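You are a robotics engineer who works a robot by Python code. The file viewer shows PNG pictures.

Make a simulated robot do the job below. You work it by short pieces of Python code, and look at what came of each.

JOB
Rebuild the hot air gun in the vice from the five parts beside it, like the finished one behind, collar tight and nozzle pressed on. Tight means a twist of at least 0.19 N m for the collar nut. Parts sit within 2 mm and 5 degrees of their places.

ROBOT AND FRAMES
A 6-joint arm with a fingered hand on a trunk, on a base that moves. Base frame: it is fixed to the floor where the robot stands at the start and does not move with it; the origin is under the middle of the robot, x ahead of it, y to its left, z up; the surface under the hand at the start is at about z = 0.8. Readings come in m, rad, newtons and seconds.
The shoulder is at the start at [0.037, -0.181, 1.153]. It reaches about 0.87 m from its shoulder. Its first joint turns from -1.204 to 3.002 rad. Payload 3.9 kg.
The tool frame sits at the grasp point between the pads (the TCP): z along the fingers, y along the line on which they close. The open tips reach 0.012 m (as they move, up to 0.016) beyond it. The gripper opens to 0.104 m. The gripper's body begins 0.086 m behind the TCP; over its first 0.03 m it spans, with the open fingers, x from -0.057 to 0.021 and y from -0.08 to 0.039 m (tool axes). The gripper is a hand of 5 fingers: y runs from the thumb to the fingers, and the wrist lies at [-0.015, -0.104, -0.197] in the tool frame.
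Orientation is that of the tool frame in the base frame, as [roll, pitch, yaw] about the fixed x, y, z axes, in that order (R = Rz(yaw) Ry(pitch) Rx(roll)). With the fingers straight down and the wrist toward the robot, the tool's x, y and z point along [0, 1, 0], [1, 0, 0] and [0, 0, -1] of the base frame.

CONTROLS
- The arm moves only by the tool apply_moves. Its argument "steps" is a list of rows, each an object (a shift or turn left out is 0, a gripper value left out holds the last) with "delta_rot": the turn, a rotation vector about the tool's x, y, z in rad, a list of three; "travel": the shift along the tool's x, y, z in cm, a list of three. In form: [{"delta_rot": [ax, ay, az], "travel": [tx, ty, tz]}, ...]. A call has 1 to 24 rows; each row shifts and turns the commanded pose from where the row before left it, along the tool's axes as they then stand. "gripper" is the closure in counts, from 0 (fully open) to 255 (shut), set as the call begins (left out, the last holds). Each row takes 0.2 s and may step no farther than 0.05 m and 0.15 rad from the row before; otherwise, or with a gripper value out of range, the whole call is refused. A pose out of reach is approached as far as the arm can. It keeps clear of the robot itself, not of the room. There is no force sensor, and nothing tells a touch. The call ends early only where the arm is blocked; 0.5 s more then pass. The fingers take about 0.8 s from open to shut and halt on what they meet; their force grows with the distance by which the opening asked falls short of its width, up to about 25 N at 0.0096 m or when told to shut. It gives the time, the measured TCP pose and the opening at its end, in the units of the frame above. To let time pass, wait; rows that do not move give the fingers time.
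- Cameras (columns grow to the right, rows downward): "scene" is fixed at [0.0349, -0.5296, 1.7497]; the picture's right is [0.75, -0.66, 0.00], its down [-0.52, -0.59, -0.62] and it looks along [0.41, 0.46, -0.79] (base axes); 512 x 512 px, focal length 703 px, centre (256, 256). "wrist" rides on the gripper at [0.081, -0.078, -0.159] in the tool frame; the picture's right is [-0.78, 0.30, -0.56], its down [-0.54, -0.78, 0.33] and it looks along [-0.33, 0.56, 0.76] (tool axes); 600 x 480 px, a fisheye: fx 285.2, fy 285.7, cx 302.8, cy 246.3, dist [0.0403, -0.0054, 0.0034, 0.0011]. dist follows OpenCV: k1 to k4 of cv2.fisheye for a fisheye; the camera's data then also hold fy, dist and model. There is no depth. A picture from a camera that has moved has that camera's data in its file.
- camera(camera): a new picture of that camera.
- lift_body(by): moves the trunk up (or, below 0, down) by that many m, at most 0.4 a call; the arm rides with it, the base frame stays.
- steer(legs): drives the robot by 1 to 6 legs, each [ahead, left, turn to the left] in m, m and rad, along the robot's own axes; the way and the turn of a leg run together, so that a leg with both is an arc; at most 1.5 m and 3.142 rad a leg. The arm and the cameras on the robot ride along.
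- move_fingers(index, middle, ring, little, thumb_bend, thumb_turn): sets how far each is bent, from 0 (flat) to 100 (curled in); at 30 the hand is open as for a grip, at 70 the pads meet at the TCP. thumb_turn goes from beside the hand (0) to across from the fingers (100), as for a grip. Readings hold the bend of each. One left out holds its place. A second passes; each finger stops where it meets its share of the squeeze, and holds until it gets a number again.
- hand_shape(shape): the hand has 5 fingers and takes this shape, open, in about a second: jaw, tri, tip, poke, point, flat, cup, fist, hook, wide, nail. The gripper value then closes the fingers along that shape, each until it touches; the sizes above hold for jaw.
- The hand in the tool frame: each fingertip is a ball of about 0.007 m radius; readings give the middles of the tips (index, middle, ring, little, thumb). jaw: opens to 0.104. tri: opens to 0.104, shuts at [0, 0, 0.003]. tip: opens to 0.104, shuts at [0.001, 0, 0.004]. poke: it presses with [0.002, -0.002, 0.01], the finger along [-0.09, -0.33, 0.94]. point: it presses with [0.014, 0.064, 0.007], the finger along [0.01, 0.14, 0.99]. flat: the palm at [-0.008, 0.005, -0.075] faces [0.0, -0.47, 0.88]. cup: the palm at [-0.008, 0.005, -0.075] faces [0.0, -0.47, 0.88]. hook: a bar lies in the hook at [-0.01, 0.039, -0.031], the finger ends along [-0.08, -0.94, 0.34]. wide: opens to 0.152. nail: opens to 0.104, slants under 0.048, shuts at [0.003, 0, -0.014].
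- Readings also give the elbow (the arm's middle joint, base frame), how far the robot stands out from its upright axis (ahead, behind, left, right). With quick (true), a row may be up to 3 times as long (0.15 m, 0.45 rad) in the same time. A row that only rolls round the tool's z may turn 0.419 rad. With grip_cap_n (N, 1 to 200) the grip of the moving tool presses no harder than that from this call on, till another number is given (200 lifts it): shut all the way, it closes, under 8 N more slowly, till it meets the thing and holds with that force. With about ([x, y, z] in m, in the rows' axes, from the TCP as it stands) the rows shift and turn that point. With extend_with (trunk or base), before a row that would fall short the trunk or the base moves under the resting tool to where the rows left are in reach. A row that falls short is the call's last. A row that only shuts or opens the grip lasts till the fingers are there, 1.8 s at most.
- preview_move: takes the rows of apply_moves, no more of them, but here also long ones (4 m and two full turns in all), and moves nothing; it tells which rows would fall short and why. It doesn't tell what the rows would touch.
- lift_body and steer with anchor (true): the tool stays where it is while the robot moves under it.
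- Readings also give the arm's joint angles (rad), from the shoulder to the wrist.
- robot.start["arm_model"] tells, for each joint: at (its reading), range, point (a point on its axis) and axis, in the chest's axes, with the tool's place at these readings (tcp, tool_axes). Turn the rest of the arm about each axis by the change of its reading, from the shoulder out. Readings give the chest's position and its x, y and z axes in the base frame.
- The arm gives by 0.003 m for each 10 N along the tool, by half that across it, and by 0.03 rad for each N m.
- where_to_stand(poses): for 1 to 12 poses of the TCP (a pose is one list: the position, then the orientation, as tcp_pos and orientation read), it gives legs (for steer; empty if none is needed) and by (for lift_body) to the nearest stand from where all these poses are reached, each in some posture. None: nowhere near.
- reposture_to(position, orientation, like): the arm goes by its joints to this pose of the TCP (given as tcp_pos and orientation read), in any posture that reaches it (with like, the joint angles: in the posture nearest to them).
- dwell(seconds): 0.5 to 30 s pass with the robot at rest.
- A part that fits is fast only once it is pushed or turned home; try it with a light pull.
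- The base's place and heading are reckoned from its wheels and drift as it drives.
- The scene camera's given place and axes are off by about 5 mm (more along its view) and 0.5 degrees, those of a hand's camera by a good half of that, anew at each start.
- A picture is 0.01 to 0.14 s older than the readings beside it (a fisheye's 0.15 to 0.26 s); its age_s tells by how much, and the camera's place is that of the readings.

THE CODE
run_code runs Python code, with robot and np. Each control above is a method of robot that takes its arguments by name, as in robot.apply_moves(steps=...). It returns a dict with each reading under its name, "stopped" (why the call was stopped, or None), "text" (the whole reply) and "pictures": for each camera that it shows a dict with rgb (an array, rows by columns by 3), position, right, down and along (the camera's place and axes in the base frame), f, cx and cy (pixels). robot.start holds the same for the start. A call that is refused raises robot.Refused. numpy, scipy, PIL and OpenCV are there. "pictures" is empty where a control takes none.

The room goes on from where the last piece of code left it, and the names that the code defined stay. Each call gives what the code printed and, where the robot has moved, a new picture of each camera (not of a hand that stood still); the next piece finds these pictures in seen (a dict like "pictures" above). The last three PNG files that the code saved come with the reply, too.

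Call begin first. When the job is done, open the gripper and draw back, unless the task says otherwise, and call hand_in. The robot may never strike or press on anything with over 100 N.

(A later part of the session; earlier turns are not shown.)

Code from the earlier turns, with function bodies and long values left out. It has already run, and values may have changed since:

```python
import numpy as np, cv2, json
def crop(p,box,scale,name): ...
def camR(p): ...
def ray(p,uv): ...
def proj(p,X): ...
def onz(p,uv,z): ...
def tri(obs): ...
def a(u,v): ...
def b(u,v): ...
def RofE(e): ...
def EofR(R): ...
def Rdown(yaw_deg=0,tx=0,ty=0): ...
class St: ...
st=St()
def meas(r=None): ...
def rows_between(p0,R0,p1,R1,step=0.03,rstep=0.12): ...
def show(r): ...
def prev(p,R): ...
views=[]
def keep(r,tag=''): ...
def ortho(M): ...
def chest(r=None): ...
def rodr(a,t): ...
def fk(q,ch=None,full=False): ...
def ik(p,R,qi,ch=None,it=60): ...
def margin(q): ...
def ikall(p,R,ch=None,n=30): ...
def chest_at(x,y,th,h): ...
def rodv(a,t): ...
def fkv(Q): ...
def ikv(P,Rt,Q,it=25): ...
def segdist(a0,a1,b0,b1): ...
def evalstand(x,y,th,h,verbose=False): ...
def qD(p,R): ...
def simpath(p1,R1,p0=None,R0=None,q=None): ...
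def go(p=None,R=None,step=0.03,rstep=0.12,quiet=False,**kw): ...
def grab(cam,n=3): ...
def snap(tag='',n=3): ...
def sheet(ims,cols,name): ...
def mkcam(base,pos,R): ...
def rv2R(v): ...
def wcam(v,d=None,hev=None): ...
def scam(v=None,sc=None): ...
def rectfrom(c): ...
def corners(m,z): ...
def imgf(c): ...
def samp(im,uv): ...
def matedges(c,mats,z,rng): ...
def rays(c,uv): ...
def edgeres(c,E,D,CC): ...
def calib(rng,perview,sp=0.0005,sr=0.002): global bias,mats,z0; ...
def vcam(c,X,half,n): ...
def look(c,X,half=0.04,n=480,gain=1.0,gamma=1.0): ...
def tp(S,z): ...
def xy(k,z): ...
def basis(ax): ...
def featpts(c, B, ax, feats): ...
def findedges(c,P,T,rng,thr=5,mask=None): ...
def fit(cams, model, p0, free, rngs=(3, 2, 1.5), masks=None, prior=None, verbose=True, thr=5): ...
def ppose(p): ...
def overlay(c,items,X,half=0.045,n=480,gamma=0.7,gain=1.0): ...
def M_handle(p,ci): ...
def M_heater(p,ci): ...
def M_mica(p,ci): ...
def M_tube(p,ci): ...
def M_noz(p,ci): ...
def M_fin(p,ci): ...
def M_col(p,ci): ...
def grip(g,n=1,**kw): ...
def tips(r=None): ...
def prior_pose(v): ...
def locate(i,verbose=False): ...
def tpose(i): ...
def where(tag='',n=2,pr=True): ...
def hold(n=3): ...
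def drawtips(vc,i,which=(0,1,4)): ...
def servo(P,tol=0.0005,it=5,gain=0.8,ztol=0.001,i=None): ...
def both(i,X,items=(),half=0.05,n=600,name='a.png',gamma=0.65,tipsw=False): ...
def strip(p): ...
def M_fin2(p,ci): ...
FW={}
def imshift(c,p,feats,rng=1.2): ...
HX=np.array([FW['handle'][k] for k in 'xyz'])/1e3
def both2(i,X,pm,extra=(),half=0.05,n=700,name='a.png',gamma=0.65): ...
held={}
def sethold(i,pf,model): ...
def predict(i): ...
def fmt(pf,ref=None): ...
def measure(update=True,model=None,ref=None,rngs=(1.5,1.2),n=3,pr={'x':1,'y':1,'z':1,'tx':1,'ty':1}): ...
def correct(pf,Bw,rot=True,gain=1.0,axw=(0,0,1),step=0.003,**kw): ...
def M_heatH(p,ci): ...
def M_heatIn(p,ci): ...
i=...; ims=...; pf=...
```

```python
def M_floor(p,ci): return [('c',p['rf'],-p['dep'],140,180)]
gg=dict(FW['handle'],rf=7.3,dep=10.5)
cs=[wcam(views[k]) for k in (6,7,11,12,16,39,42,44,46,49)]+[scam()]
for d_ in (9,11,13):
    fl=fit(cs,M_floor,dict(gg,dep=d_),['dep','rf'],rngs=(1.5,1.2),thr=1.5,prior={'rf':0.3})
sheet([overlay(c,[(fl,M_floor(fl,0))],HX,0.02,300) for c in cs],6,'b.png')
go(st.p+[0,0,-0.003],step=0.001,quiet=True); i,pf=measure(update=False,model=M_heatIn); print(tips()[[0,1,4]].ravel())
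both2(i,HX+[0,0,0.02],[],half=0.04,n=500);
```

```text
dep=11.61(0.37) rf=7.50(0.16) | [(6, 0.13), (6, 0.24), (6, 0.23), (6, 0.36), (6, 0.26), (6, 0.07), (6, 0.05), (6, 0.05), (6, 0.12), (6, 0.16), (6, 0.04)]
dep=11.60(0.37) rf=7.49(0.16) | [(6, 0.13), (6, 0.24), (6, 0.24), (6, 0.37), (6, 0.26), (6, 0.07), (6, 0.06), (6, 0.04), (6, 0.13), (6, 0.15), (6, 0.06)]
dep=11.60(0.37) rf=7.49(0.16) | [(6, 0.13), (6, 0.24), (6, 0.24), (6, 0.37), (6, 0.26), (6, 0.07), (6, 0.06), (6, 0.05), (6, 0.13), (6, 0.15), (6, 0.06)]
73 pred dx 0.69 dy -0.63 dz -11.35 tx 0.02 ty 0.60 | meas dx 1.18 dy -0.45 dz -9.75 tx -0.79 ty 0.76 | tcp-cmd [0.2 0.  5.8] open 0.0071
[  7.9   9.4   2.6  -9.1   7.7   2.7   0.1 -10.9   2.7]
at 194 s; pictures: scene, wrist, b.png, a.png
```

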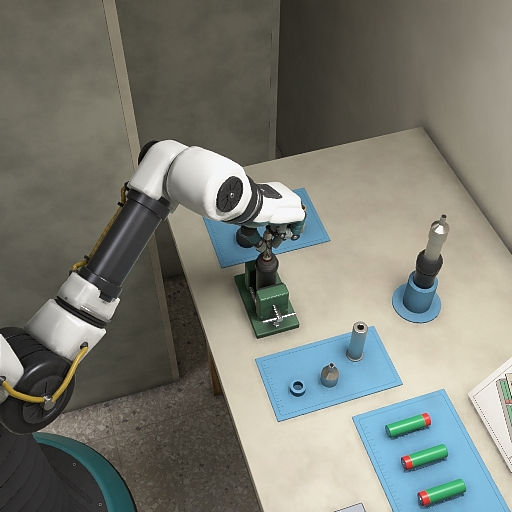

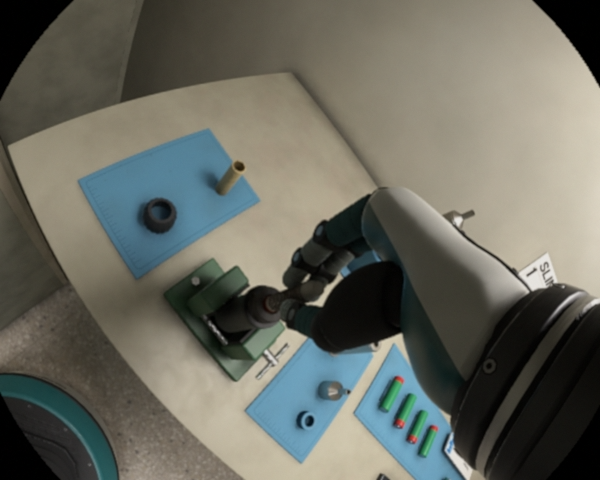

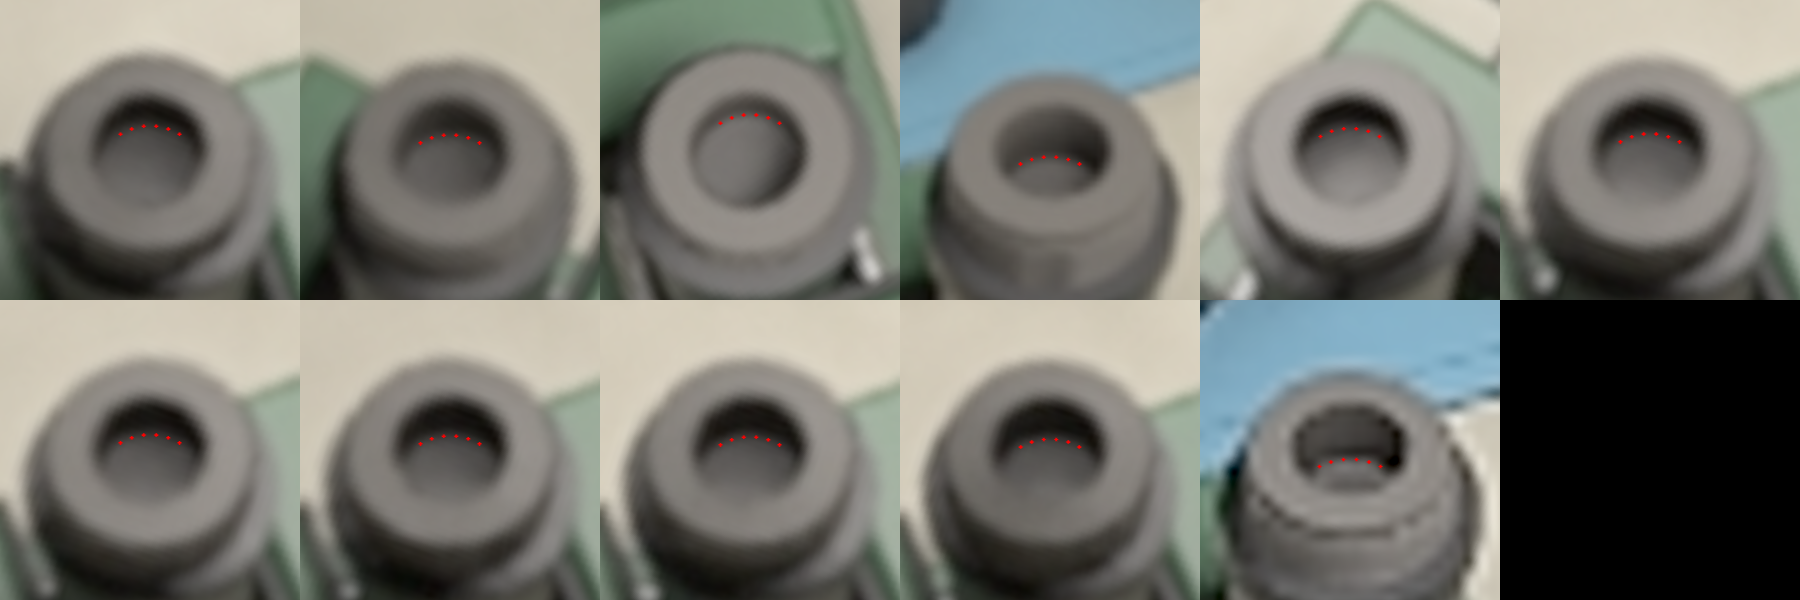

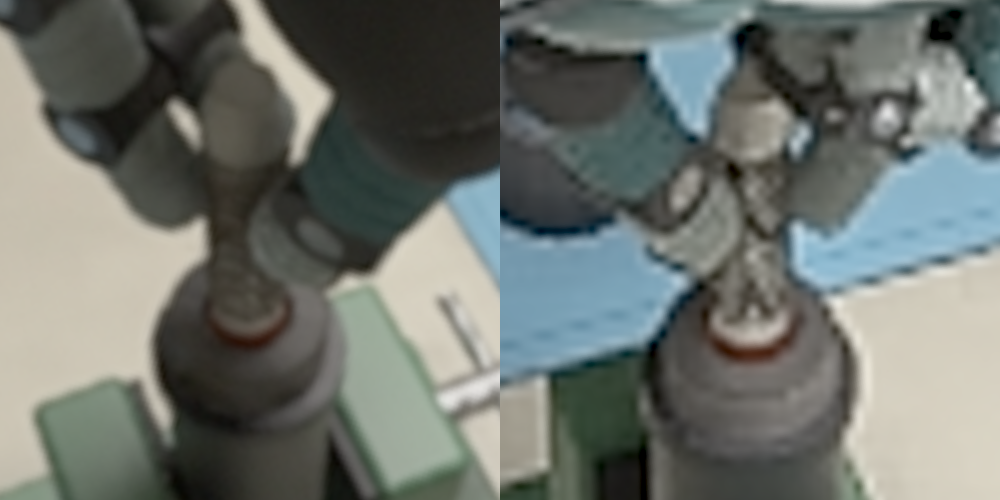

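```python
go(st.p+[0,0,0.0045],step=0.0015,quiet=True)
r=grip(200); print(r['opening']); r=grip(160); print(r['opening'])
go(st.p+[0,0,0.05],step=0.008); i1=where(n=3)
go([0.53,-0.02,1.04],Rdown(0),step=0.02); i2=where(n=3)
def M_heatS(p,ci): return [('s',p['r'],18,p['r'],56),('c',p['rt'],p['h'],100,180)]
g=dict(x=HX[0]*1e3,y=HX[1]*1e3,z=HX[2]*1e3-12,tx=0,ty=0,r=6.6,rt=4.72,h=71)
cs=[wcam(views[i1]),wcam(views[i2]),scam(views[i2])]
hs=fit(cs,M_heatS,g,['x','y','tx','ty','h','r'],rngs=(2,1.5,1.2)); print(fmt(hs))
sheet([overlay(c,[(hs,M_heatS(hs,0))],HX+[0,0,0.025],0.045,560) for c in cs],3,'a.png')
```

```text
0.025
0.039
t 198.7 p [ 0.4851 -0.0464  1.0087] err_mm [-0.7671  1.8518 -0.2688] rot_err [0.0004 0.0036 0.    ] open 0.0394 stop None
view 74 true [ 485.46  -47.05 1008.61] -cmd [-0.41  1.2  -0.36] rot [ 0.7  4.  -0.2] q [ 0.325  0.161  1.871  0.007 -1.571  0.199] ch [-0.1003, 0.1324, 1.3468]
t 200.4 p [ 0.5292 -0.0195  1.0389] err_mm [-0.8  0.5 -1.1] rot_err [-0.001   0.0006  0.0012] open 0.0394 stop None
view 75 true [ 528.22  -19.68 1039.97] -cmd [-1.78  0.32 -0.03] rot [-1.3 -0.7 -0.1] q [ 0.499  0.094  1.724 -0.035 -1.588  0.176] ch [-0.1007, 0.1339, 1.346]
x=486.81(0.17) y=-48.71(0.21) tx=-0.35(0.20) ty=0.47(0.22) h=72.01(0.17) r=6.59(0.05) | [(36, 0.15), (36, 0.21), (35, 0.1)]
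dx 0.17 dy -0.44 dz -12.00 tx -0.35 ty 0.47
at 201 s; pictures: scene, wrist, a.png
```

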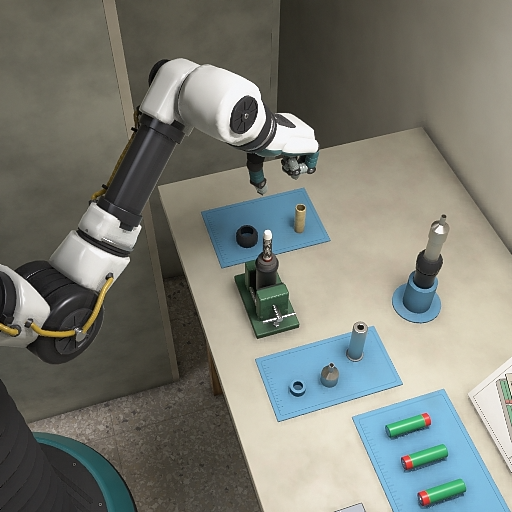

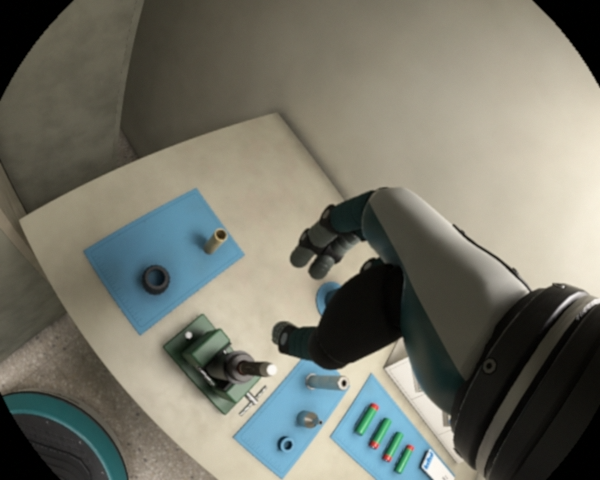

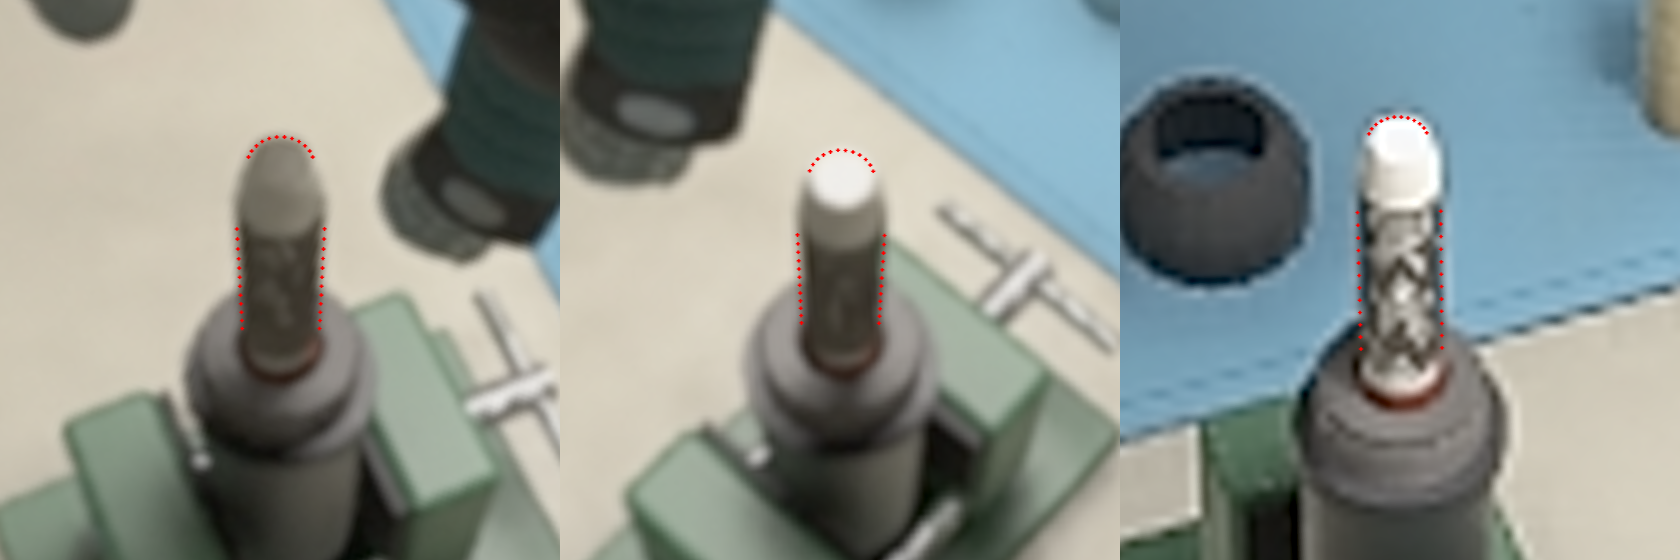

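```python
mp=np.array([FW['mica']['x'],FW['mica']['y'],0])/1e3
go(mp+[-0.0015,0,0.96],Rdown(0),step=0.02); go(mp+[-0.0015,0,0.89],step=0.012); i=servo(mp+[-0.0015,0,0.89],tol=0.001,it=3)
go(st.p+[0,0,-0.039],step=0.004); i=servo(mp+[-0.0015,0,0.851],tol=0.0007,gain=0.6); print(tips()[[0,1,4]],st.last['joint angles'])
both(i,mp+[0,0,0.835],[(FW['mica'],M_mica(FW['mica'],0))],tipsw=True);
```

```text
t 202.7 p [0.6329 0.0304 0.9594] err_mm [-0.4023  1.7411 -0.6   ] rot_err [-0.001   0.0016  0.0012] open 0.0394 stop None
t 204.4 p [0.6323 0.0299 0.8907] err_mm [-1.0023  1.2411  0.7   ] rot_err [-0.001   0.0006  0.0012] open 0.0394 stop None
  servo 76 err [ 0.18 -1.86  0.28]
  servo 77 err [ 0.14 -1.23  0.26]
  servo 78 err [-0.39  0.37  0.38]
t 209.2 p [0.6347 0.0256 0.8511] err_mm [ 1.1375 -0.5851 -0.3295] rot_err [-0.001  -0.0016  0.0012] open 0.0394 stop None
  servo 79 err [-1.37  2.22  0.04]
  servo 80 err [-0.78  1.    0.35]
  servo 81 err [-0.02 -0.43  0.69]
[[  8.9  27.1   4.6]
 [ -8.3  26.7   3.6]
 [ -0.2 -27.    3.1]] [0.82, 0.007, 0.0, 0.497, -0.19, -0.689, 0.311]
at 212 s; pictures: scene, wrist, a.png
```

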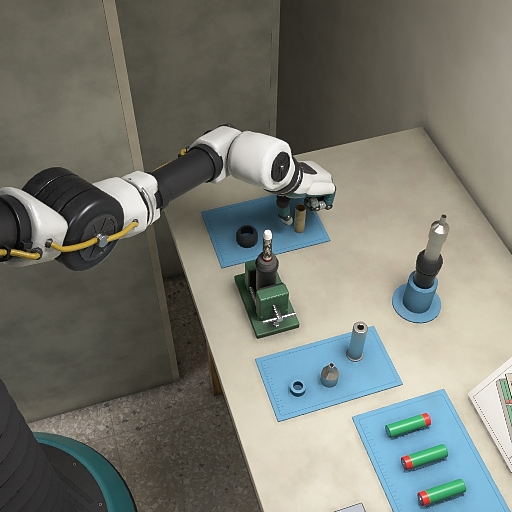

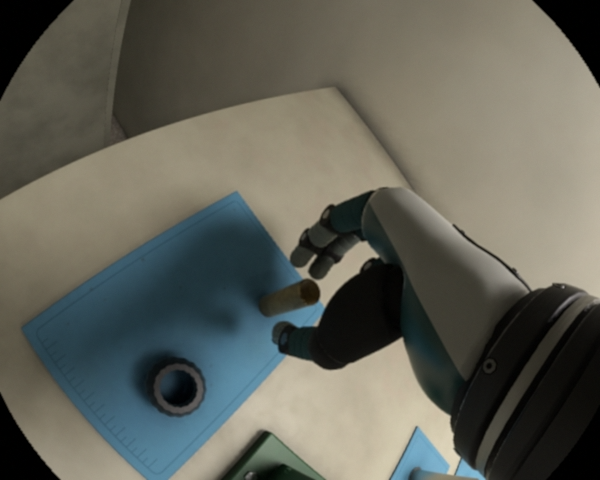

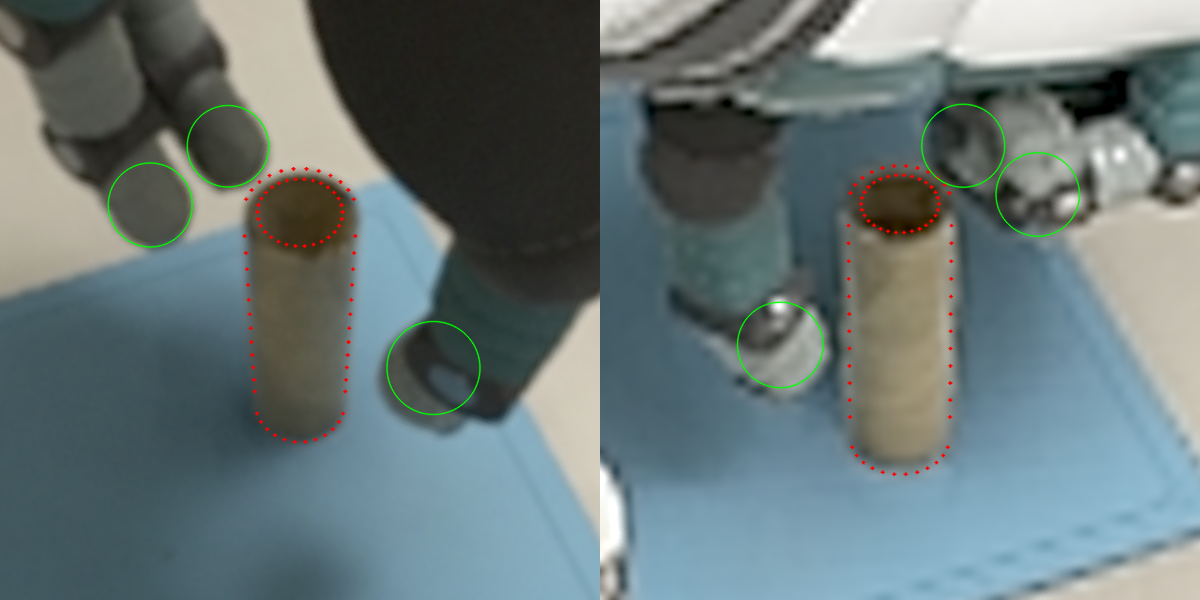

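```python
iM0=i
r=grip(188); print(r['opening'],tips()[[0,1,4]].ravel())
r=grip(255,grip_cap_n=6); print(r['opening'],r['bend'],tips()[[0,1,4]].ravel()); i=where()
ims=both(i,mp+[0,0,0.835],[(FW['mica'],M_mica(FW['mica'],0))],n=500,name=None)
go(st.p+[0,0,0.025],step=0.005); i=where(); print(st.last['opening'])
ims+=both(i,mp+[0,0,0.86],n=500,name=None); sheet(ims,2,'a.png')
```

```text
0.0252 [  8.2  18.5   4.6  -8.7  18.5   2.7   0.9 -13.5   2.1]
0.011 [67.0, 66.0, 97.0, 98.0, 65.0, 100.0] [  9.5  10.7   3.7  -9.   13.    4.   -0.6 -14.1   3.2]
view 82 true [633.29  29.06 850.32] -cmd [ 1.02  0.94 -1.35] rot [-2.  -0.  -0.2] q [ 0.82   0.007  0.497 -0.19  -0.689  0.311] ch [-0.1002, 0.1328, 1.3459]
t 216.3 p [0.6328 0.0299 0.8772] err_mm [0.5289 1.7796 0.5326] rot_err [-0.001  -0.0016  0.0012] open 0.0104 stop None
view 83 true [632.69  29.01 876.28] -cmd [ 0.42  0.89 -0.39] rot [-4.9  1.6 -2.1] q [ 0.77   0.007  0.684 -0.164 -0.826  0.276] ch [-0.1003, 0.1328, 1.3459]
0.0104
at 217 s; pictures: scene, wrist, a.png
```

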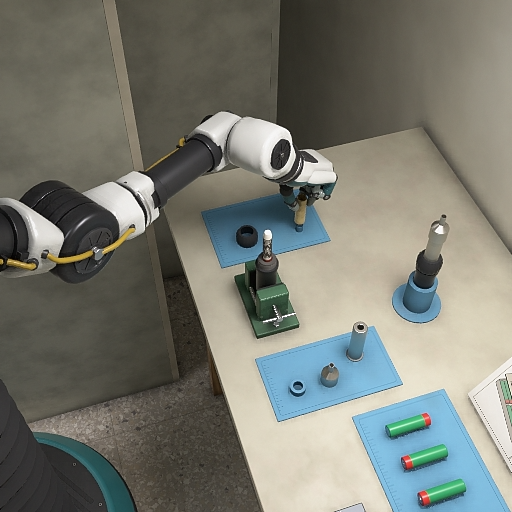

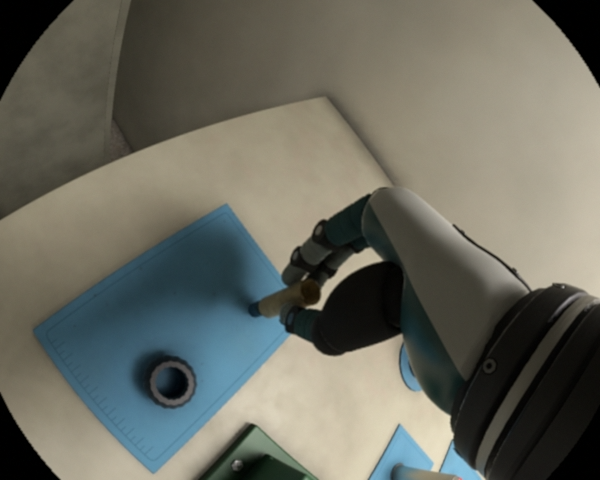

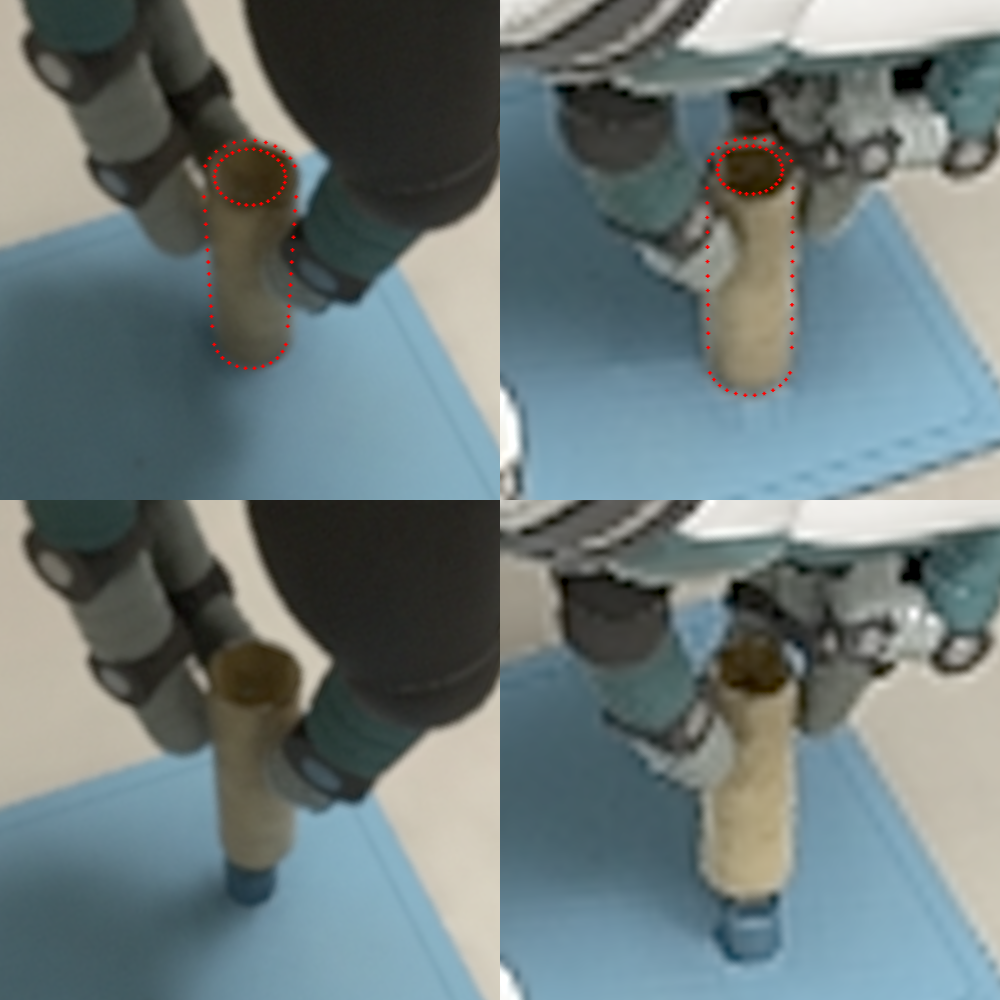

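```python
go(st.p+[0,0,0.03],step=0.005); go([0.61,0.02,1.055],step=0.02); go([HX[0]-0.0015,HX[1],1.055],step=0.015); i=where(n=4)
p,R=tpose(i); B=p+R@np.array([0,0.0015,0.0495])
def M_micaH(p,ci):
    f=[('s',p['r'],2,p['r'],20),('c',p['r'],0,0,80),('c',p['r'],p['h'],0,70)]
    if ci==0: f+=[('s',p['r'],20,p['r'],34,-1),('s',p['r'],52,p['r'],57),('c',p['r'],p['h'],100,180)]
    else: f+=[('s',p['r'],20,p['r'],28)]
    return f
g=dict(x=B[0]*1e3,y=B[1]*1e3,z=B[2]*1e3,tx=0,ty=0,r=8.7,h=58)
m1_=fit([wcam(views[i]),scam(views[i])],M_micaH,g,['x','y','z','tx','ty','r','h'],rngs=(3,2,1.5,1.2),prior={'h':0.5}); print(fmt(m1_))
both2(i,B+[0,0,0.01],[(m1_,M_micaH),(hs,M_heatS)],half=0.055,n=800);
```

```text
t 218.4 p [0.6336 0.0294 0.9072] err_mm [1.3289 1.2796 0.5326] rot_err [-0.001   0.0006  0.0012] open 0.0104 stop None
t 220.5 p [0.6093 0.0221 1.0564] err_mm [-0.7  2.1  1.4] rot_err [-0.001  -0.0016  0.0012] open 0.0105 stop None
t 223.1 p [ 0.4861 -0.0448  1.0546] err_mm [ 0.9569  3.4694 -0.4   ] rot_err [-0.001  -0.0016  0.0012] open 0.0105 stop None
view 84 true [ 486.41  -45.11 1055.12] -cmd [1.27 3.16 0.12] rot [-1.7 -0.8  0.1] q [ 0.403  0.183  1.932  0.052 -1.7    0.213] ch [-0.101, 0.1328, 1.3465]
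x=487.23(0.08) y=-46.27(0.07) z=1005.33(0.20) tx=1.35(0.15) ty=-0.12(0.13) r=8.55(0.03) h=58.92(0.28) | [(75, 0.12), (66, 0.23)]
dx 0.59 dy 2.00 dz 87.48 tx 1.35 ty -0.12
at 224 s; pictures: scene, wrist, a.png
```

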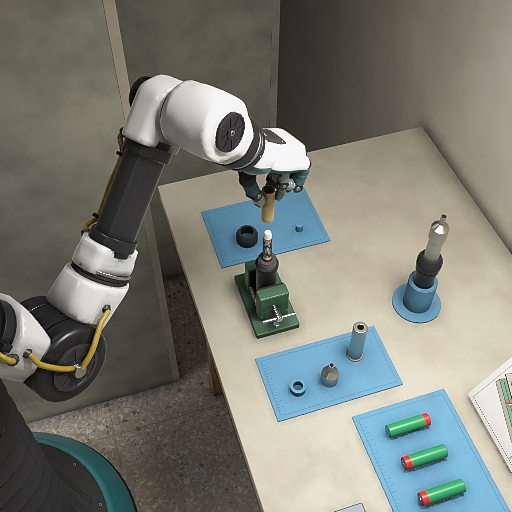

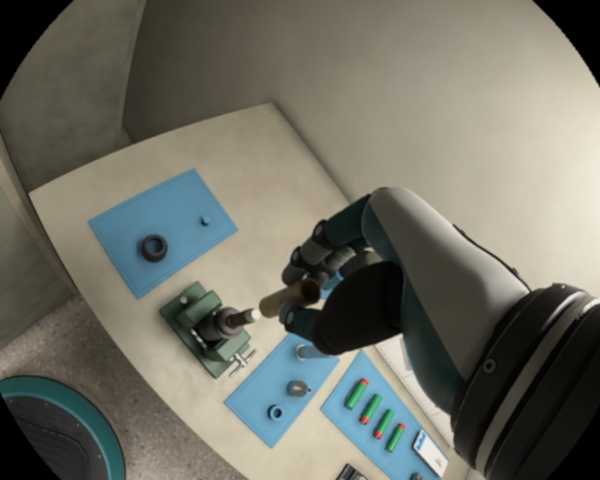

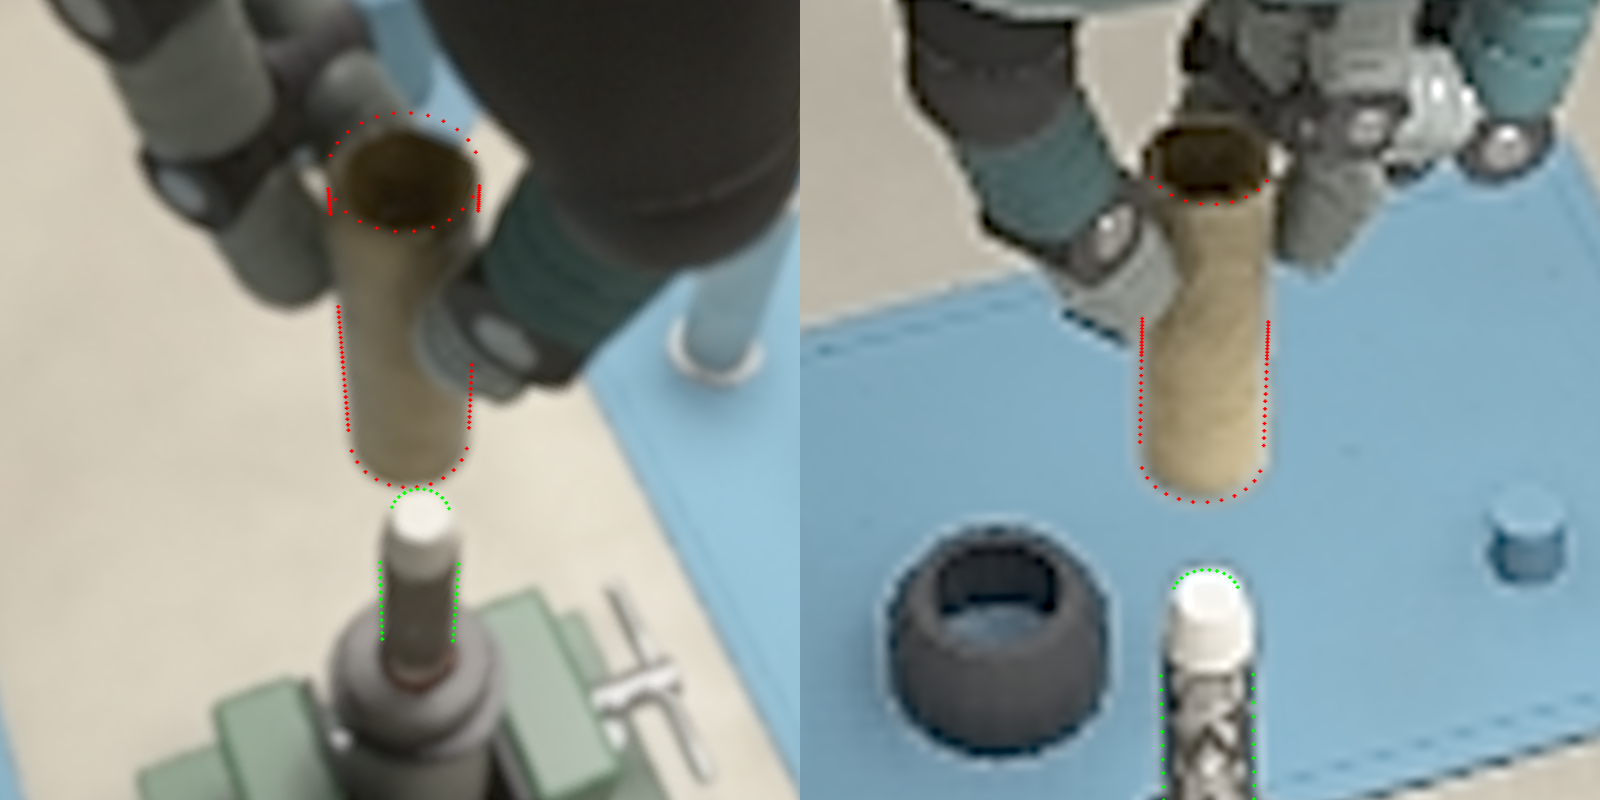

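```python
sethold(i,m1_,M_micaH); print(held['Bt'],held['At'])
st.bias=np.zeros(3)
def aim(Bw,rot=False,step=0.002,k=0.35,axw=(0,0,1),**kw):
    i=held['i']; p,R=tpose(i); st.bias=(1-k)*st.bias+k*(p-st.p)
    dR=np.eye(3)
    if rot: dR=rv2R(np.cross(R@held['At'],np.array(axw,float)/np.linalg.norm(axw)))
    b=st.bias*[1,1,0]
    return go(np.array(Bw)-dR@R@held['Bt']-b,dR@st.R,step=step,quiet=True,**kw)
held['i']=i
def at(dz): return HX+[0,0,dz/1e3]
aim(at(74),rot=True,k=0); i,pf=measure()
aim(at(67),rot=True); i,pf=measure()
aim(at(63),step=0.001); i,pf=measure()
both2(i,at(70),[(pf,M_micaH),(hs,M_heatS)],half=0.05,n=700);
```

```text
[-0.0011  0.0008  0.0498] [-0.0039  0.0243 -0.9997]
85 pred dx -0.54 dy 2.28 dz 74.04 tx 0.11 ty -0.43 | meas dx -0.75 dy 2.19 dz 73.91 tx 0.11 ty -0.55 | tcp-cmd [-0.4  1.9  0.1] open 0.0104
86 pred dx 0.16 dy 1.02 dz 66.61 tx -0.14 ty 0.38 | meas dx 0.17 dy 1.06 dz 66.26 tx -0.19 ty 0.38 | tcp-cmd [-0.1  2.  -0.4] open 0.0111
87 pred dx -1.09 dy 0.77 dz 62.77 tx -0.16 ty 0.35 | meas dx -2.12 dy 0.16 dz 63.52 tx 1.18 ty 1.53 | tcp-cmd [-1.2  1.9 -0.2] open 0.0123
at 229 s; pictures: scene, wrist, a.png
```

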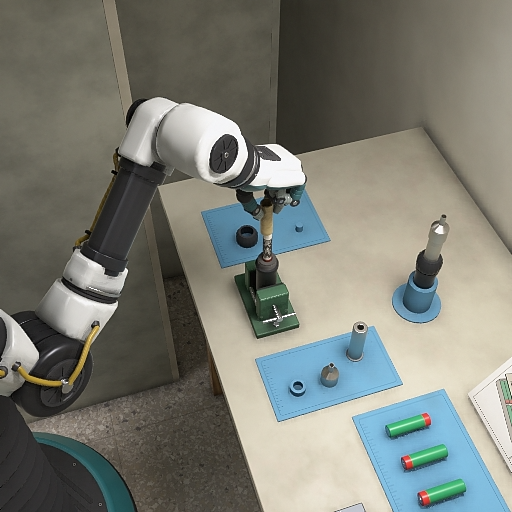

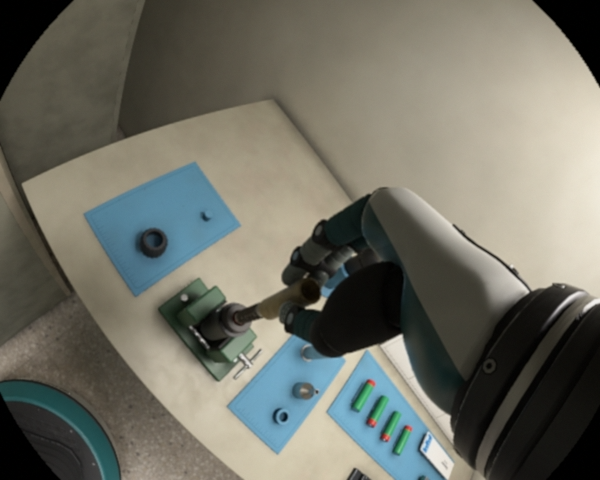

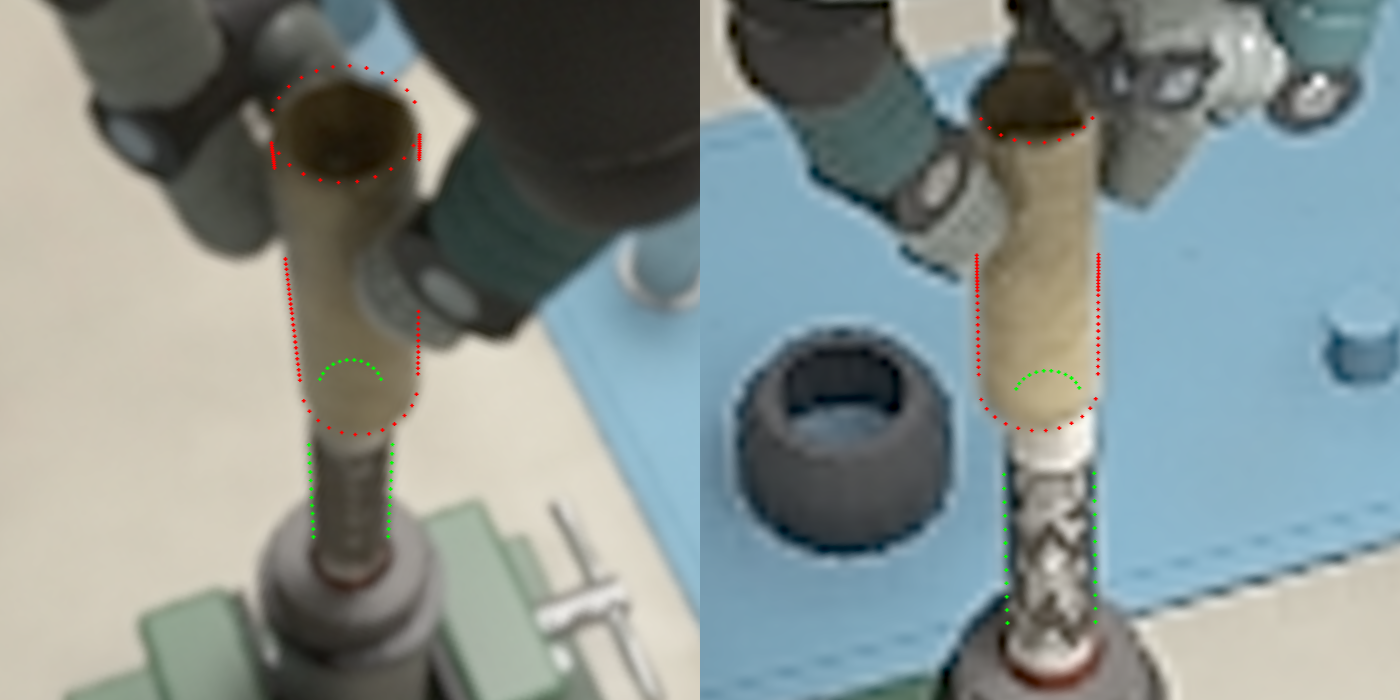

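```python
def wcrop(i,box=(245,255,345,345),sc=5,gamma=0.65):
    im=imgf(views[i]['W'])[box[1]:box[3],box[0]:box[2]]; im=cv2.resize(im,None,fx=sc,fy=sc,interpolation=cv2.INTER_CUBIC)
    im=(255*np.clip(im/255,0,1)**gamma).astype(np.uint8); im[::50,::5]=(255,0,0); im[::5,::50]=(255,0,0); return im
i,pf=measure()
sheet([wcrop(k) for k in (84,85,86,87,i)],3,'a.png')
for k in (84,85,86,87,i): print(tips(views[k]['r'])[[0,1,4]].ravel(),views[k]['r']['bend'])
```

```text
88 pred dx -2.12 dy 0.16 dz 63.51 tx 1.18 ty 1.51 | meas dx -1.41 dy -0.28 dz 63.92 tx 0.31 ty 2.01 | tcp-cmd [-1.2  1.9 -0.2] open 0.0102
[  9.5  10.7   3.7  -9.   13.    4.    1.5 -13.2   3.6] [66.0, 66.0, 100.0, 100.0, 65.0, 100.0]
[  9.5  10.7   3.7  -9.   13.    4.   -1.1 -12.7   2.7] [67.0, 65.0, 100.0, 100.0, 65.0, 100.0]
[  9.5  10.7   3.7  -7.5  13.5   3.5  -0.7 -12.4   3.1] [67.0, 66.0, 100.0, 100.0, 65.0, 100.0]
[  9.5  10.7   3.7  -7.5  13.5   3.5   1.3 -13.    1.9] [67.0, 66.0, 100.0, 100.0, 64.0, 100.0]
[  9.5  10.7   3.7  -7.3  12.3   2.6  -0.9 -14.2   3.7] [67.0, 66.0, 100.0, 100.0, 66.0, 100.0]
at 229 s; pictures: scene, wrist, a.png
```

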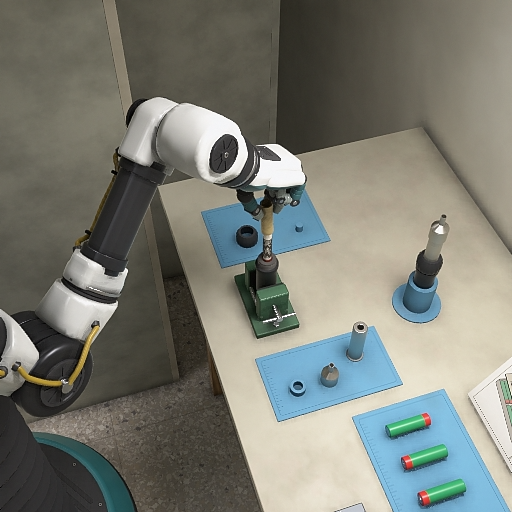

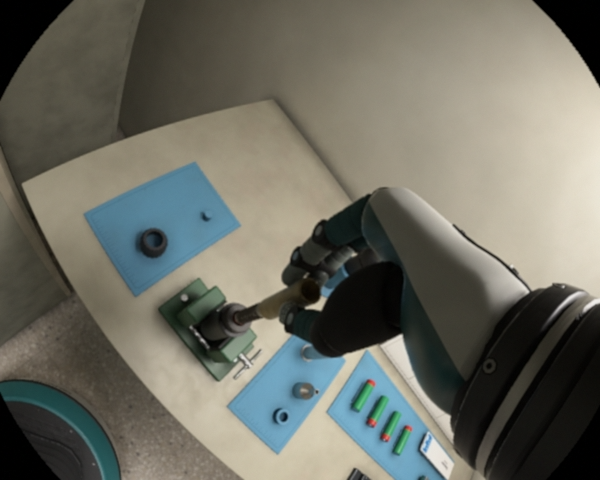

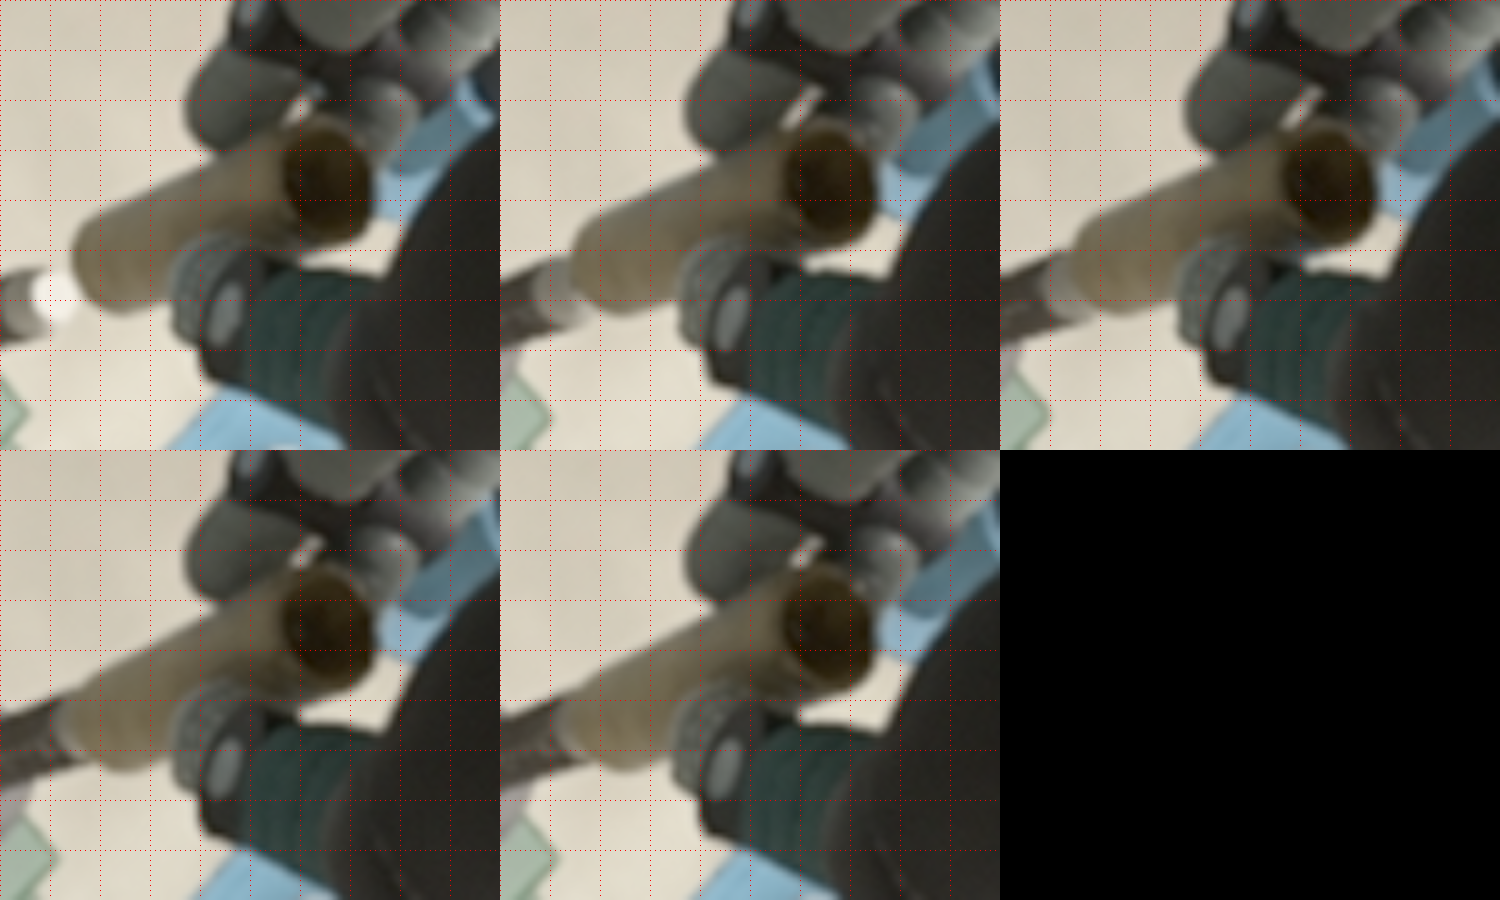

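```python
go(st.p+[0,0,0.008],step=0.002,quiet=True); grip(255,n=3,grip_cap_n=10)
for k in range(3):
    i,pf=measure(rngs=(2,1.5,1.2)); print(tips()[[0,1,4]].ravel(),held['Bt']*1000,held['At']); robot.dwell(seconds=1)
both2(i,at(80),[(pf,M_micaH),(hs,M_heatS)],half=0.05,n=600);
```

```text
89 pred dx -0.07 dy -1.00 dz 72.20 tx 0.33 ty 2.00 | meas dx -0.34 dy 0.68 dz 71.54 tx 0.54 ty -0.54 | tcp-cmd [0.1 1.1 0. ] open 0.0095
[  8.8  10.1   4.3  -8.9  12.1   3.1  -0.3 -13.    3.2] [-0.4877  0.0001 49.7435] [-0.0213  0.0355 -0.9991]
90 pred dx -0.06 dy 0.37 dz 71.81 tx 0.53 ty -0.53 | meas dx 0.00 dy 0.34 dz 71.80 tx 0.33 ty -0.39 | tcp-cmd [0.4 0.8 0.3] open 0.0095
[  8.8  10.1   4.3  -8.9  12.1   3.1  -0.3 -13.    3.2] [-0.518   0.0617 49.7567] [-0.0188  0.032  -0.9993]
91 pred dx -0.03 dy 0.34 dz 71.79 tx 0.32 ty -0.40 | meas dx -0.01 dy 0.32 dz 71.78 tx 0.27 ty -0.35 | tcp-cmd [0.4 0.8 0.3] open 0.0095
[  8.8  10.1   4.3  -8.9  12.1   3.1  -0.3 -13.    3.2] [-0.5404  0.081  49.7698] [-0.018   0.0312 -0.9994]
at 236 s; pictures: scene, wrist, a.png
```

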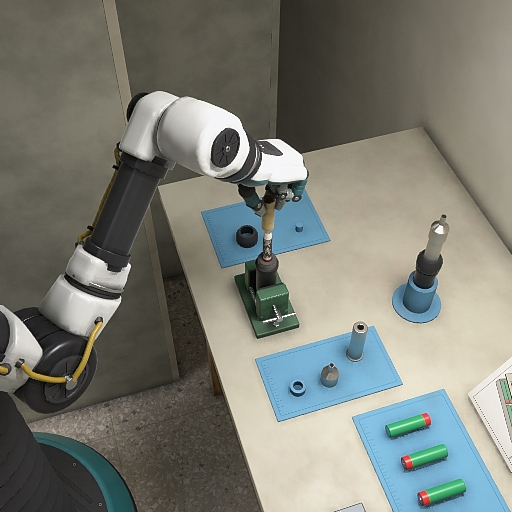

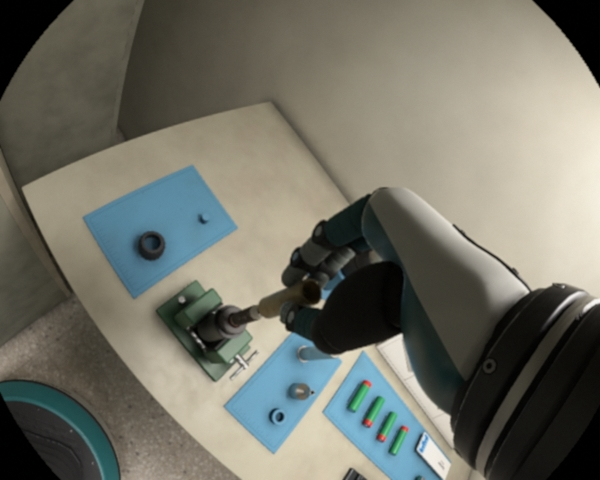

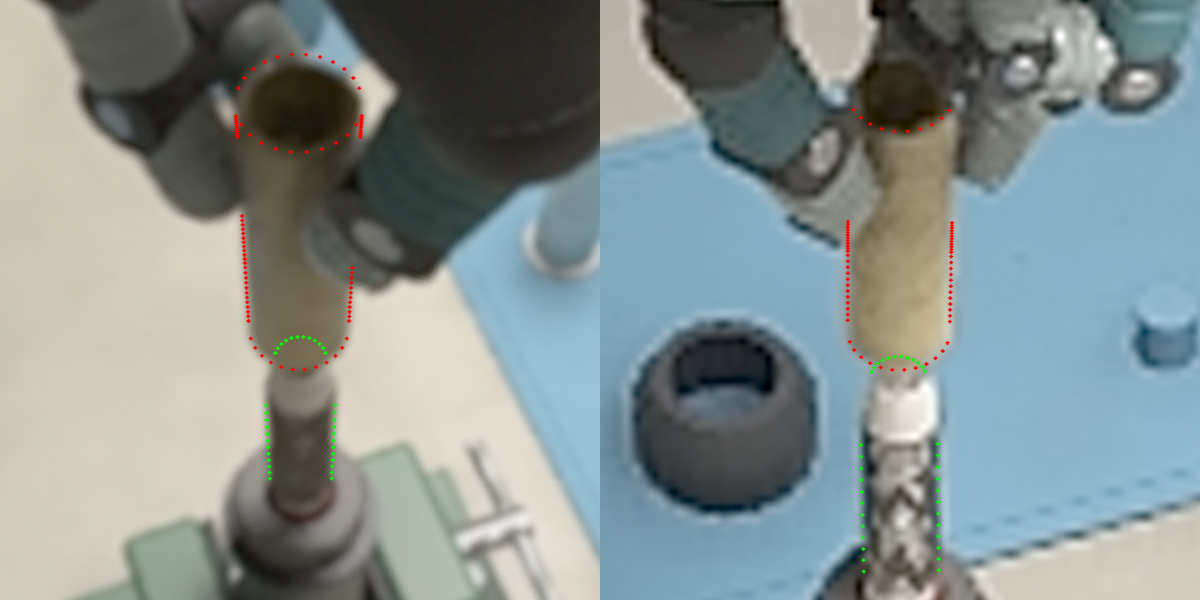

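```python
st.bias=np.array([0.0,0.0008,0]); ims=[]
for dz in (65,61,57,52,46):
    aim(at(dz),step=0.001); i,pf=measure(update=False)
    ims.append(both2(i,at(60),[(pf,M_micaH)],half=0.05,n=360,name=None))
    if abs(pf['z']-HX[2]*1e3-dz)>2 or np.hypot(pf['tx'],pf['ty'])>3: print('resist'); break
sheet([x[0] for x in ims]+[x[1] for x in ims],len(ims),'a.png')
```

```text
92 pred dx -2.02 dy 2.04 dz 64.84 tx 0.27 ty -0.35 | meas dx -2.11 dy 1.61 dz 65.10 tx 0.78 ty 0.14 | tcp-cmd [-1.9  2.9 -0.2] open 0.0096
93 pred dx -0.45 dy 1.75 dz 61.06 tx 0.28 ty -0.34 | meas dx -1.27 dy 0.18 dz 61.15 tx 2.05 ty 1.88 | tcp-cmd [-1.   3.3  0.1] open 0.0089
94 pred dx 0.35 dy -0.01 dz 56.23 tx 0.30 ty -0.34 | meas dx -0.75 dy -0.63 dz 56.05 tx 1.91 ty 0.64 | tcp-cmd [-0.4  2.1 -0.8] open 0.0089
95 pred dx -0.51 dy -0.30 dz 51.92 tx 0.26 ty -0.34 | meas dx -0.46 dy -0.35 dz 51.35 tx 0.74 ty -0.29 | tcp-cmd [-1.1  1.8 -0.1] open 0.0089
96 pred dx 0.30 dy -0.28 dz 46.80 tx 0.33 ty -0.35 | meas dx -0.13 dy -0.42 dz 46.39 tx 0.61 ty 0.12 | tcp-cmd [-0.4  1.7  0.8] open 0.0082
at 246 s; pictures: scene, wrist, a.png
```

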